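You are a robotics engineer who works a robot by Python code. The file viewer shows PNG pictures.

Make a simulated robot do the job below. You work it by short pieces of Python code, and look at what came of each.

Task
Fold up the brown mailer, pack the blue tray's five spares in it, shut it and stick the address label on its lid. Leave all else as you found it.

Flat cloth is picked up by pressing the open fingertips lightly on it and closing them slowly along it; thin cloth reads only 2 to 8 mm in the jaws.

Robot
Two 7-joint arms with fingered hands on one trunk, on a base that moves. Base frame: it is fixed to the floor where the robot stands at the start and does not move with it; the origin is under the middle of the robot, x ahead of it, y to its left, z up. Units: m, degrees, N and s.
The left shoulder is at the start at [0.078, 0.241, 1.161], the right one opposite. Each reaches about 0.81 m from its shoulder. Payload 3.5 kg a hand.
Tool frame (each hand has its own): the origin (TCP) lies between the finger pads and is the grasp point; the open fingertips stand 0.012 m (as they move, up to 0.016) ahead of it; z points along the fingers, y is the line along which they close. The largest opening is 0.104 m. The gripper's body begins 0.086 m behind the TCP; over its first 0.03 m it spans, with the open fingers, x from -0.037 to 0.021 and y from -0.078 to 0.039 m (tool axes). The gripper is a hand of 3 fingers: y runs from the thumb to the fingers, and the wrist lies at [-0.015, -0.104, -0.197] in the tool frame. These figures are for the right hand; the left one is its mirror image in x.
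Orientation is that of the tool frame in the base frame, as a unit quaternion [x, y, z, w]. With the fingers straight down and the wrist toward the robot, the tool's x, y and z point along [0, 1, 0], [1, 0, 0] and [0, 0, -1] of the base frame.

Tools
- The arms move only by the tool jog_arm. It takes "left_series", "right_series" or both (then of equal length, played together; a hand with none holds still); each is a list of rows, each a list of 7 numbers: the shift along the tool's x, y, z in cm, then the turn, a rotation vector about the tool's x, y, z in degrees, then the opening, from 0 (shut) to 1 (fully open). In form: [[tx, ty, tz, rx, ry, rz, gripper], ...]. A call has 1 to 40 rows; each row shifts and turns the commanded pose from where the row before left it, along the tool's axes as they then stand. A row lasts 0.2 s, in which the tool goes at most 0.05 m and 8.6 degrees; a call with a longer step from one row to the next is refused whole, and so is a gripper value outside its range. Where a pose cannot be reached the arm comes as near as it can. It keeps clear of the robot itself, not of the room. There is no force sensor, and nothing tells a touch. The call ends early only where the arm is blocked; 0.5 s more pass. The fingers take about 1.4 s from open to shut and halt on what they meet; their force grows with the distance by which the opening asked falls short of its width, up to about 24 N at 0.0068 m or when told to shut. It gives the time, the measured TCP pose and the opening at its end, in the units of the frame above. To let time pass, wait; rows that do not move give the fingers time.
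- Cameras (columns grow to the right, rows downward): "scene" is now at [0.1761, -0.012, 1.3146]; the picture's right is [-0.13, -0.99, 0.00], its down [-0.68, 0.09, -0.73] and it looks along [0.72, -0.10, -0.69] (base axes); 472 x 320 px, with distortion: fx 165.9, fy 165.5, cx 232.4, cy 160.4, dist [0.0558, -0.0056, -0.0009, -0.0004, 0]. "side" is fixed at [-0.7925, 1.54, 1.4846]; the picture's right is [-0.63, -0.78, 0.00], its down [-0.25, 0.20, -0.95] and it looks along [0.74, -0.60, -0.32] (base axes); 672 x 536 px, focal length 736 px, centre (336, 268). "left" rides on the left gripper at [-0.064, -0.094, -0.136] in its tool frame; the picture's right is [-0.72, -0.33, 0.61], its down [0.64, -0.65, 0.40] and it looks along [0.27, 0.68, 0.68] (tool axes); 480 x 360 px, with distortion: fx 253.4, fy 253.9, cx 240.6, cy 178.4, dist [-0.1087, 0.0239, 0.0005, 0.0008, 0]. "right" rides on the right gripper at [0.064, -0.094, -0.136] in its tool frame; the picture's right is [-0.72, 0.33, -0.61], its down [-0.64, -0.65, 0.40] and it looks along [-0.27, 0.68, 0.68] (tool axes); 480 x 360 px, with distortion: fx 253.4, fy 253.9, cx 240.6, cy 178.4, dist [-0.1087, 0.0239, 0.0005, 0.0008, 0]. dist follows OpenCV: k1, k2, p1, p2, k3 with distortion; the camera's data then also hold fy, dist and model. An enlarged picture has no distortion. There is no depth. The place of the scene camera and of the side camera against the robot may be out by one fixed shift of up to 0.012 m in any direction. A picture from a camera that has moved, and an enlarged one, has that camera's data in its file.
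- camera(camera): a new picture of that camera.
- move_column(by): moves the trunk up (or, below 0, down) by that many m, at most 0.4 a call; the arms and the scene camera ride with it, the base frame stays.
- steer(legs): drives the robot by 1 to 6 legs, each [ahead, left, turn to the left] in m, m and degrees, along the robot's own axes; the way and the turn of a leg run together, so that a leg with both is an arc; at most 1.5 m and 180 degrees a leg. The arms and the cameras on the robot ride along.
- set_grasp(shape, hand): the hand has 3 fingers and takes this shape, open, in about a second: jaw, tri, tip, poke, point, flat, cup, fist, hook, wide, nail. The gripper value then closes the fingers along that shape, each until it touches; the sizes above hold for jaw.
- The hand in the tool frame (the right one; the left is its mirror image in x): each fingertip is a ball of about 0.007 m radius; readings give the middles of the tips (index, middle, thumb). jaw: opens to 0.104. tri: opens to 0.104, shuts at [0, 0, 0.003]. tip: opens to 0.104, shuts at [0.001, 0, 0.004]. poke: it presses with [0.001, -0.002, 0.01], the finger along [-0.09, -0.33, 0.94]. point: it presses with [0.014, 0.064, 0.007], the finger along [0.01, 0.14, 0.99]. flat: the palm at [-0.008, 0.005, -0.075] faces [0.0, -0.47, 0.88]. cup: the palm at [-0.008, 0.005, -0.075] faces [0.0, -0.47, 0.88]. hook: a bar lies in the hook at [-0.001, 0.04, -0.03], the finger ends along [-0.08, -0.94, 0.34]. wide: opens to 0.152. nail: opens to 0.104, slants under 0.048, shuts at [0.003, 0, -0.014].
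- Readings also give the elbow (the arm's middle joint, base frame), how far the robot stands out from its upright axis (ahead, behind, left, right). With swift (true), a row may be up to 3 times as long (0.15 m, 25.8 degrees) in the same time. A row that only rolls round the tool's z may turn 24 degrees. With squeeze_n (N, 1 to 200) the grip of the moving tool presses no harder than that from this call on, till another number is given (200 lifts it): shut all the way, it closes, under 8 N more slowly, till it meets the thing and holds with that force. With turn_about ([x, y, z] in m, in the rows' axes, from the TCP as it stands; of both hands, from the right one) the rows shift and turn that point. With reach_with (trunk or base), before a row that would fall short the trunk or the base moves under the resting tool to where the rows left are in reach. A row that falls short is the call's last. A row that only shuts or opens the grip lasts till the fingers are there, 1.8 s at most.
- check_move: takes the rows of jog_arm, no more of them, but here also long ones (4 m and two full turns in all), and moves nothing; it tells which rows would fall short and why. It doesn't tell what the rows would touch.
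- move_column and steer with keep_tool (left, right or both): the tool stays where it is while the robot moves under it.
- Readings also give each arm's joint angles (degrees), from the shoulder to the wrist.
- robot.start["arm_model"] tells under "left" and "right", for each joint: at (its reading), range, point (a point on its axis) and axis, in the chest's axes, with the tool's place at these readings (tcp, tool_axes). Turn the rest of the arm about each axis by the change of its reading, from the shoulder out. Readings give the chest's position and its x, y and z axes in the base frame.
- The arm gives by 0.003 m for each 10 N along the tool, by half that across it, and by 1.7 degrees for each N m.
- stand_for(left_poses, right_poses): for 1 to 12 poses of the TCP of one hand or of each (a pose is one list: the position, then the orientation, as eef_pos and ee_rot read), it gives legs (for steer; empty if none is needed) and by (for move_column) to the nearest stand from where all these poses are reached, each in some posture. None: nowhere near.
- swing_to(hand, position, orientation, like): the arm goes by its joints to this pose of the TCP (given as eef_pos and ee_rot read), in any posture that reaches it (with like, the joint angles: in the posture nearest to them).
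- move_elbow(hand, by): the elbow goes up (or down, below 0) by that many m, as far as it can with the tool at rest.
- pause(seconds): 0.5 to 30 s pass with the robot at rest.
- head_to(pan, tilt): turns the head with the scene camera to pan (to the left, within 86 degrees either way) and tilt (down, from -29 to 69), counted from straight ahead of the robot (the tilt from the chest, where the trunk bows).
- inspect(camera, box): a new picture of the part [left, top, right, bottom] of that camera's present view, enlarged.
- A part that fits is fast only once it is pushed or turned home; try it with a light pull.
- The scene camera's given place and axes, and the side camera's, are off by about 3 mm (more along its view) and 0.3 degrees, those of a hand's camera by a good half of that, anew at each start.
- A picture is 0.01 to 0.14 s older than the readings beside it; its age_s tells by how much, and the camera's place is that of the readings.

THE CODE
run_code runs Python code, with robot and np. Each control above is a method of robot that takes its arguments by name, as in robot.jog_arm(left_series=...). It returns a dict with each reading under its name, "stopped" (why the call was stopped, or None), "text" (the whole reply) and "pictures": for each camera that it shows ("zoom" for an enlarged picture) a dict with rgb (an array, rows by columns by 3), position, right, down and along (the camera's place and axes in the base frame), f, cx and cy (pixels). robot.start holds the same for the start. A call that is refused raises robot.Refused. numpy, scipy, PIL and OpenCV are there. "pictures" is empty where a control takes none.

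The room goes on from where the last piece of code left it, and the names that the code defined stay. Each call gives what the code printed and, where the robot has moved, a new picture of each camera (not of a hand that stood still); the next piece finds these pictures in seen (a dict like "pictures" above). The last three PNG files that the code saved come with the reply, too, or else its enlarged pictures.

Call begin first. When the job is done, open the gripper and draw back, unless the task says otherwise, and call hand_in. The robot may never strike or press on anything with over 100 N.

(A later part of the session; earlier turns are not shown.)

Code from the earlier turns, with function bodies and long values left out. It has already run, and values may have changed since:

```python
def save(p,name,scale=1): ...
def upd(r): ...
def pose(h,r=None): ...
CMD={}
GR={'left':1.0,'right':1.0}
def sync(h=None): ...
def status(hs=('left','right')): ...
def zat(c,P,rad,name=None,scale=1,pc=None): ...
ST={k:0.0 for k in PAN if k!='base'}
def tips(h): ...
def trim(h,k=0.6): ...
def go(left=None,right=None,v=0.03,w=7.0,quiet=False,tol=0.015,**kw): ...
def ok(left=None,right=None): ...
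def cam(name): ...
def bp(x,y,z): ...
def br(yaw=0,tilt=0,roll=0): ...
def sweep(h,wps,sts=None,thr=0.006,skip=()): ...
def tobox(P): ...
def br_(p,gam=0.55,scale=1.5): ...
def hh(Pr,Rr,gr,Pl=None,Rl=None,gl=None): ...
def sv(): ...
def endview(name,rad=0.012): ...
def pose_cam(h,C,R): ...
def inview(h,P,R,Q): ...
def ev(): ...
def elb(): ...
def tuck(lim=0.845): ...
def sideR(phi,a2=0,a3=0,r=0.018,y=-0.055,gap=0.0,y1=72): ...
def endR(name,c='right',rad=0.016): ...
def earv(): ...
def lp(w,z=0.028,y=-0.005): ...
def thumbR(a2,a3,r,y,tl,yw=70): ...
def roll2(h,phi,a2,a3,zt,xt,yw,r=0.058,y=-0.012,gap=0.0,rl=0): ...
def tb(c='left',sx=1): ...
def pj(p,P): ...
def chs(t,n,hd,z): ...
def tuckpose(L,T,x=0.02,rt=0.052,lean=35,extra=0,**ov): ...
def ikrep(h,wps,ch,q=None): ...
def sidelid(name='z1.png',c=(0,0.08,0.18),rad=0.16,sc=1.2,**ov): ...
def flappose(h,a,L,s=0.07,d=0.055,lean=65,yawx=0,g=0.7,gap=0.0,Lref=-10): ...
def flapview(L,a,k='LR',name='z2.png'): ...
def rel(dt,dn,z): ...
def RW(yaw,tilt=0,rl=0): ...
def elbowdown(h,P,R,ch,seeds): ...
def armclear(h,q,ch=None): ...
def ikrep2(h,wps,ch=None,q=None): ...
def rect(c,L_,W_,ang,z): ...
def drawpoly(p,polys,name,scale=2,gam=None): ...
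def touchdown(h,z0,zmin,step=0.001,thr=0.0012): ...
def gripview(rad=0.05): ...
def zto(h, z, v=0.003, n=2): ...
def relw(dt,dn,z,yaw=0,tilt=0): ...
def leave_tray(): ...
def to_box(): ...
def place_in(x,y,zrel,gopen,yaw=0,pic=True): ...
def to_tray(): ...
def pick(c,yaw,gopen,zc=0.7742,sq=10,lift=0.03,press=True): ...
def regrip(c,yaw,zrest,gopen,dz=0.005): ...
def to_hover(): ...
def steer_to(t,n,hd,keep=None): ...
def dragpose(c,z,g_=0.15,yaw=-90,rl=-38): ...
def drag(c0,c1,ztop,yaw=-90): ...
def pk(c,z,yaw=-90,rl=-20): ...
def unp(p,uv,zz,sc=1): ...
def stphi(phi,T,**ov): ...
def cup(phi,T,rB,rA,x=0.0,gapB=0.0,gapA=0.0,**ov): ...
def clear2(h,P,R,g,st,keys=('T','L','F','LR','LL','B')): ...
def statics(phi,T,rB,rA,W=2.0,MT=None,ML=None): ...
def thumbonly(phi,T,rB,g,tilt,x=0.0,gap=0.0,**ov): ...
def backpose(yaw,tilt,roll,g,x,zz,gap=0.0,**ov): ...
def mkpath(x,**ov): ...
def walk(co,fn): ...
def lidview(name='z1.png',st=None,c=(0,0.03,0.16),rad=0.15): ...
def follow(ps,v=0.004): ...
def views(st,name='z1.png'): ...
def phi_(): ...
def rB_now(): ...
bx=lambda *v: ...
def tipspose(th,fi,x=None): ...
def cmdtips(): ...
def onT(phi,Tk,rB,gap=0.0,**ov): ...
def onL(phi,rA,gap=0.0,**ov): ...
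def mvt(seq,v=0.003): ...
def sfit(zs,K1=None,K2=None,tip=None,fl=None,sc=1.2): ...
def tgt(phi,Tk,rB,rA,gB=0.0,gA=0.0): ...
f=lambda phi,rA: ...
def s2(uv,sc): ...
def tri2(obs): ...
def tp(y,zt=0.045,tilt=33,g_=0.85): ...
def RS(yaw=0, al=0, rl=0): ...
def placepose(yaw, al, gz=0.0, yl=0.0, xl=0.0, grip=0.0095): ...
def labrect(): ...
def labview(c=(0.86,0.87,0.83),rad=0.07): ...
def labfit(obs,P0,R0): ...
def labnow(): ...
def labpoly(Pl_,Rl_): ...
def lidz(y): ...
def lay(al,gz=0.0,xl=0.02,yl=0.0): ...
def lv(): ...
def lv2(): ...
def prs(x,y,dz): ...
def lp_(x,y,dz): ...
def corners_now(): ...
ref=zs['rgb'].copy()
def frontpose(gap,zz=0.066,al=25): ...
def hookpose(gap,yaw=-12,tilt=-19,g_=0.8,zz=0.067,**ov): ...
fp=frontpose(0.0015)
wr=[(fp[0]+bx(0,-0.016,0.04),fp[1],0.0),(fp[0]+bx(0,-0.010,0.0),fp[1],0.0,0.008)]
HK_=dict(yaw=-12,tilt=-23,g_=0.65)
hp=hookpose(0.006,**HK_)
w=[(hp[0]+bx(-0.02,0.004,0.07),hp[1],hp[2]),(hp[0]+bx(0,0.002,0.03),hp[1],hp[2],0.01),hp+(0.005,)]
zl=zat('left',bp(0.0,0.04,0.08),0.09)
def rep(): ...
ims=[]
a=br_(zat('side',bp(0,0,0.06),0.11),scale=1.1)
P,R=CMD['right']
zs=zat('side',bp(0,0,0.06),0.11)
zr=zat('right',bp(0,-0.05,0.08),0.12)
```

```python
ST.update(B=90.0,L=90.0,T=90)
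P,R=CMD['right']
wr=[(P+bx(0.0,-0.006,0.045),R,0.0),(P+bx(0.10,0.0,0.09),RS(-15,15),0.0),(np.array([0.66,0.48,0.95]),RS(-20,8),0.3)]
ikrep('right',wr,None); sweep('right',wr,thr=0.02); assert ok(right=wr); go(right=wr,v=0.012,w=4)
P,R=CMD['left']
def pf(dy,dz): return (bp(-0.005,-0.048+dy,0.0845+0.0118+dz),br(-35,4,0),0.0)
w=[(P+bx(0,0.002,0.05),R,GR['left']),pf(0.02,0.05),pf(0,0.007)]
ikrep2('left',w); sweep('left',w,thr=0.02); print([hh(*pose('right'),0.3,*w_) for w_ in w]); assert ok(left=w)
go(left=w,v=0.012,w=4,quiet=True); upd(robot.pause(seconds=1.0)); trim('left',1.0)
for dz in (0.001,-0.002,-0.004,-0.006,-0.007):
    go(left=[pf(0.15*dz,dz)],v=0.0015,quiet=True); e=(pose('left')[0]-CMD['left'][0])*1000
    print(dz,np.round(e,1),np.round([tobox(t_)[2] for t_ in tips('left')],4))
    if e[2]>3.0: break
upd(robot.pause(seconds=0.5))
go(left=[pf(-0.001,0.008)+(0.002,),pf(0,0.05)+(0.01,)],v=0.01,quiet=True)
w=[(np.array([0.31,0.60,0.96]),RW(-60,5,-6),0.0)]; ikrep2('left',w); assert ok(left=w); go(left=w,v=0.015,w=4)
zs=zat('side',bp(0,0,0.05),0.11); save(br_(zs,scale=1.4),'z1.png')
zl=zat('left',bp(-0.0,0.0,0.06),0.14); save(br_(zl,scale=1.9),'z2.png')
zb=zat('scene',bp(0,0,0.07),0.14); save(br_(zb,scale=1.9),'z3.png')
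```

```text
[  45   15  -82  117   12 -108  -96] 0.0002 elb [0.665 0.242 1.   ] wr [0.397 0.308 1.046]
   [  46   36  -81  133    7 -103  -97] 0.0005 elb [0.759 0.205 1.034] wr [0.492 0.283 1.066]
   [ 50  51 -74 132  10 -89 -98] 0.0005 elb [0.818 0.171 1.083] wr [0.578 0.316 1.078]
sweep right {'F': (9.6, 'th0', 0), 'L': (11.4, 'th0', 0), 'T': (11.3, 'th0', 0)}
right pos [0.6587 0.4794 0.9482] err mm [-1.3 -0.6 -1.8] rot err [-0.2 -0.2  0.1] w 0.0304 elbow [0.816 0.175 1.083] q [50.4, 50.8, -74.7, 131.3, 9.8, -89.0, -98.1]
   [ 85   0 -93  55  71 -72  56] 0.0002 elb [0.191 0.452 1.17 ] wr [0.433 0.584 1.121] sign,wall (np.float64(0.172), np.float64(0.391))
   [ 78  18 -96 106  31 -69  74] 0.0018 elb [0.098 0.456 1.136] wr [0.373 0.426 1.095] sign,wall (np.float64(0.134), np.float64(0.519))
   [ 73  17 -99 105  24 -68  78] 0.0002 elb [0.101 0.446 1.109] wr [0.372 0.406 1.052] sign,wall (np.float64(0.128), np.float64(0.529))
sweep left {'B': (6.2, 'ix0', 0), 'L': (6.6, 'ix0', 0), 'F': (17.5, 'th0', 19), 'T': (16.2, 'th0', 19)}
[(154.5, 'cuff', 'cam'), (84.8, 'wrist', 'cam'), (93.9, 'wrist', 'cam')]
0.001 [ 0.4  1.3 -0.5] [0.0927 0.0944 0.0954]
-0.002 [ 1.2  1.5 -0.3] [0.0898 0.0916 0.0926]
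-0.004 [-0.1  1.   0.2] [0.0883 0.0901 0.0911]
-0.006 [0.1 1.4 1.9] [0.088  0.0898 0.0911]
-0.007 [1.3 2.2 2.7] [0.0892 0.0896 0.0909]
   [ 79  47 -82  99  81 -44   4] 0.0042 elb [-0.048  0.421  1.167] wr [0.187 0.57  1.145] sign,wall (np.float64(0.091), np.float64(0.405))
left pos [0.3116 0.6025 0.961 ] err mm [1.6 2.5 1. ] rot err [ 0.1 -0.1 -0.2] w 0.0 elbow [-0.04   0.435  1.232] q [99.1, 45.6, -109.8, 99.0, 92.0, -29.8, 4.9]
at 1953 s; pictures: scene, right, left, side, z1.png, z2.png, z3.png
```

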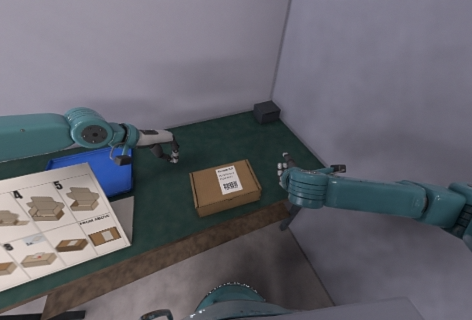

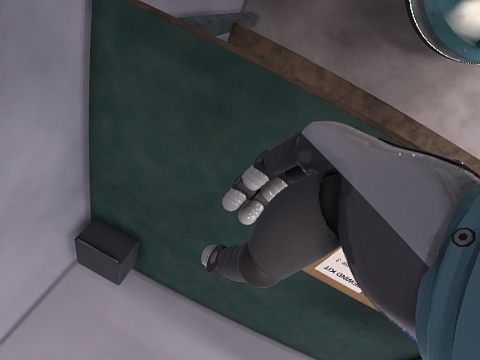

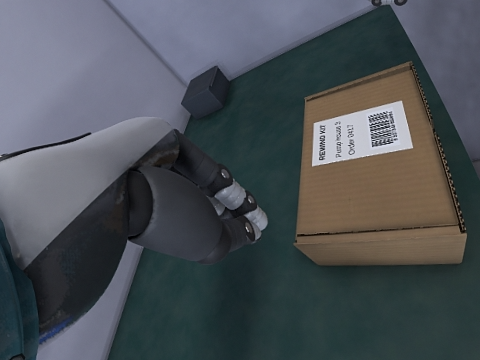

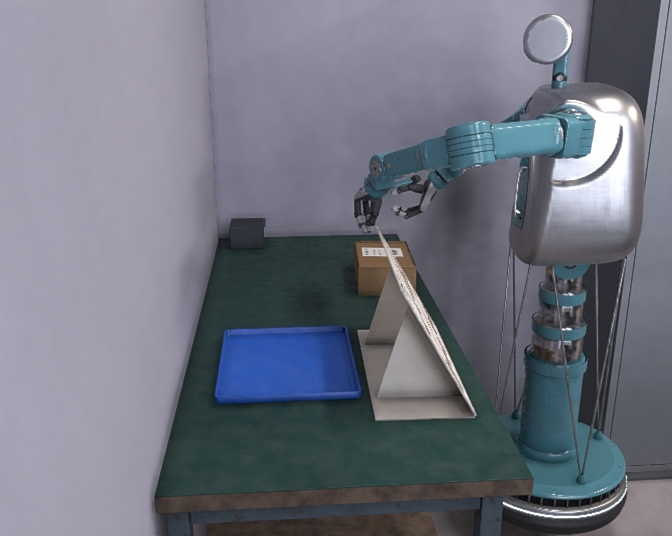

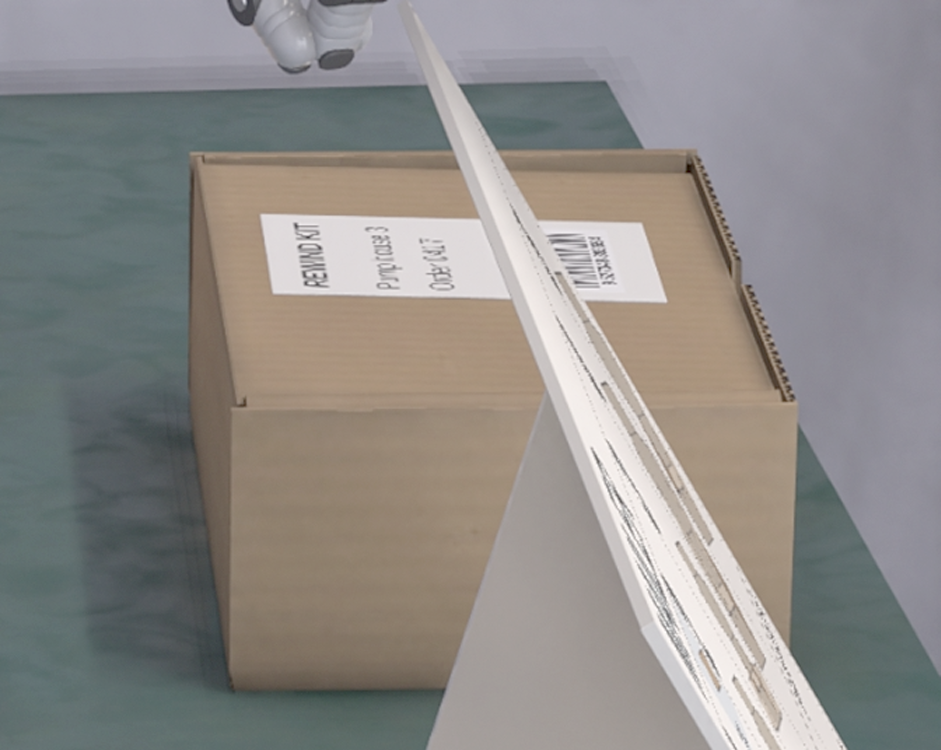

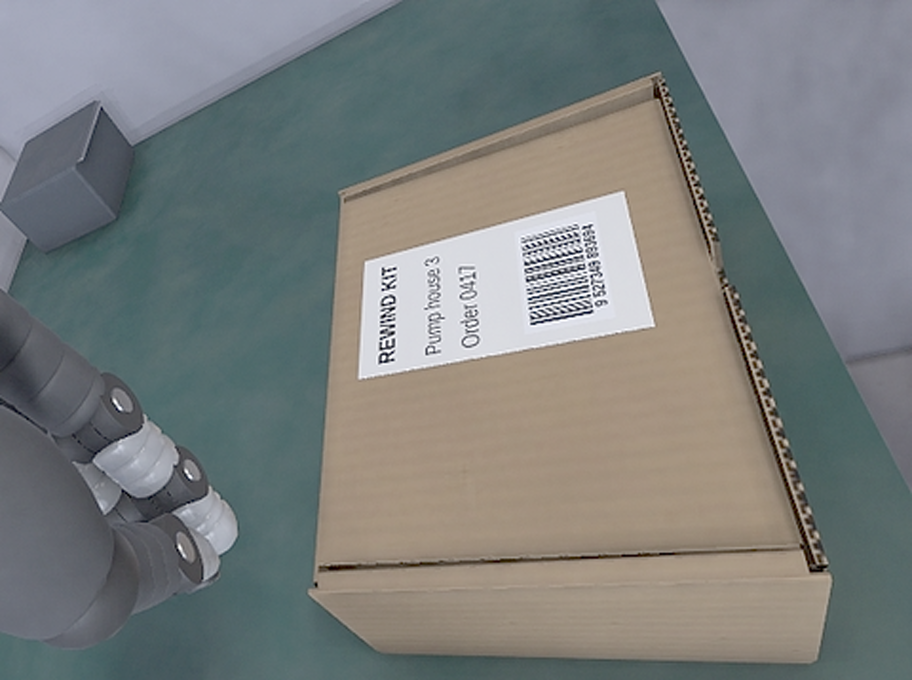

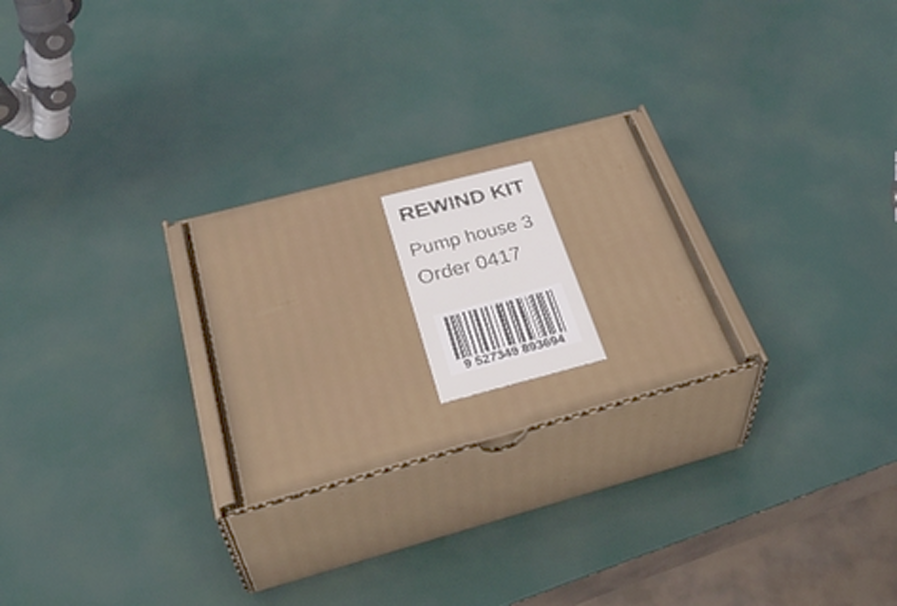

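```python
A0=corners_now()['rgb'].copy()
steer_to(0.23,-0.11,-12); sync('left'); sync('right')
go(left=[CMD['left']+(1.0,)],right=[CMD['right']+(1.0,)],squeeze_n=200); upd(robot.pause(seconds=30))
A1=corners_now()['rgb'].copy()
df=lambda a,b_: np.dstack([np.clip(np.abs(a.astype(int)-b_.astype(int)).sum(2)*2,0,255).astype(np.uint8)]*3)
save(np.hstack([A1,df(A1,A0),df(A1,ref)]),'z1.png',0.8)
S0=robot.start['pictures']['side']['rgb']; S1=cam('side')['rgb']
save(np.hstack([S0[150:520,130:560],S1[150:520,130:560],df(S0,S1)[150:520,130:560]]),'z2.png',1.2)
zb=zat('scene',bp(0,0,0.06),0.16); save(br_(zb,scale=1.9),'z3.png')
```

```text
base [  0.2293  -0.1079 -12.    ] None []
left pos [0.213  0.4294 0.9609] err mm [ 0.1 -0.  -0.4] rot err [-0.1  0.  -0. ] w 0.0953 elbow [-0.139  0.268  1.229] q [99.1, 45.6, -109.9, 99.1, 91.8, -29.9, 5.1]
right pos [0.5614 0.3083 0.9492] err mm [ 0.2 -0.1 -0.4] rot err [-0.3  0.1  0.2] w 0.0971 elbow [ 0.721 -0.002  1.084] q [50.4, 50.8, -74.6, 131.5, 9.9, -89.1, -98.1]
at 1992 s; pictures: scene, right, left, side, z1.png, z2.png, z3.png
```

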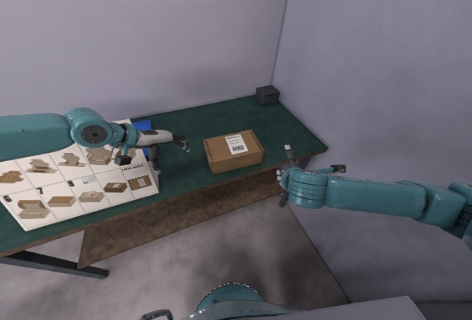

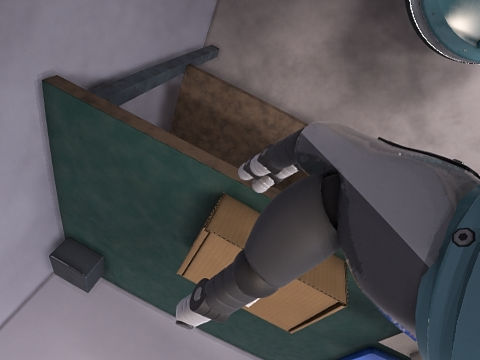

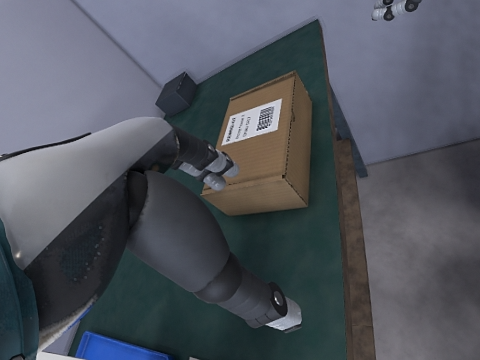

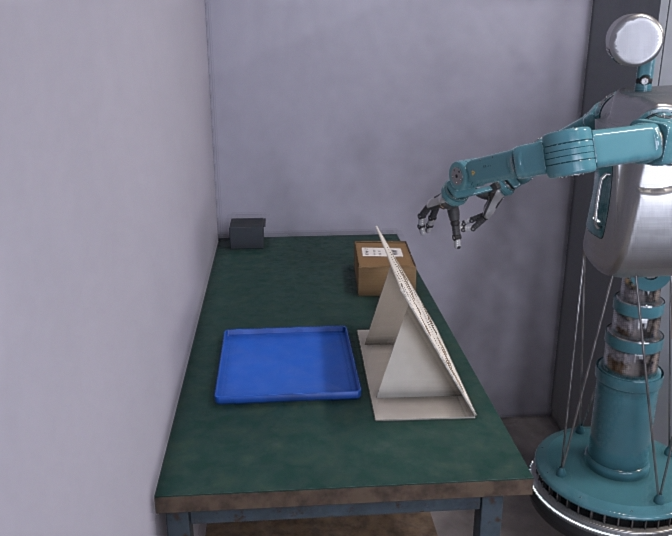

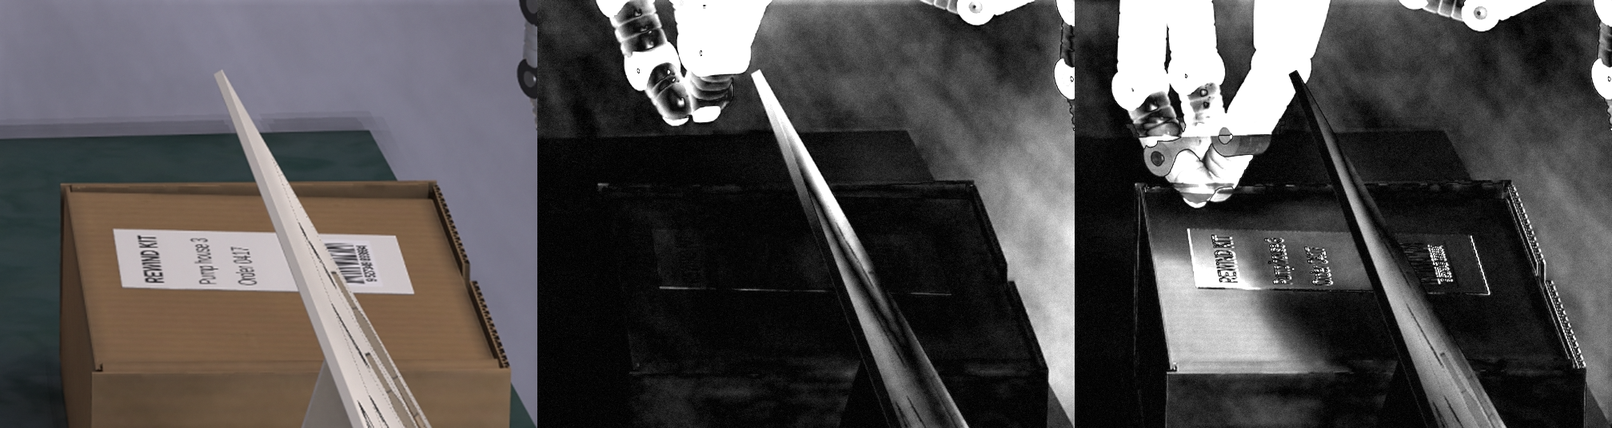

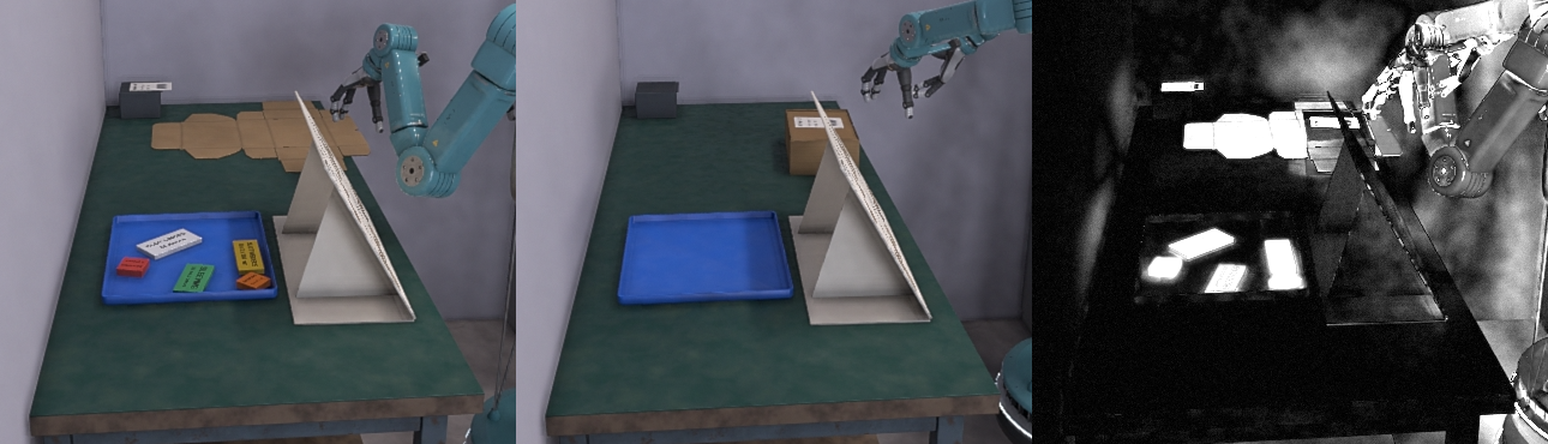

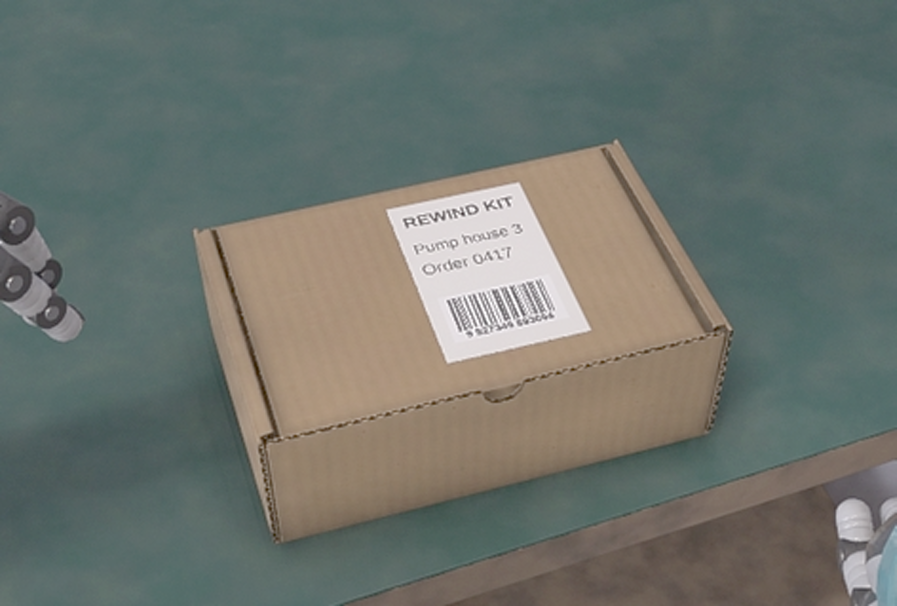

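Request:
hand_in()

```text
Handed in.
```

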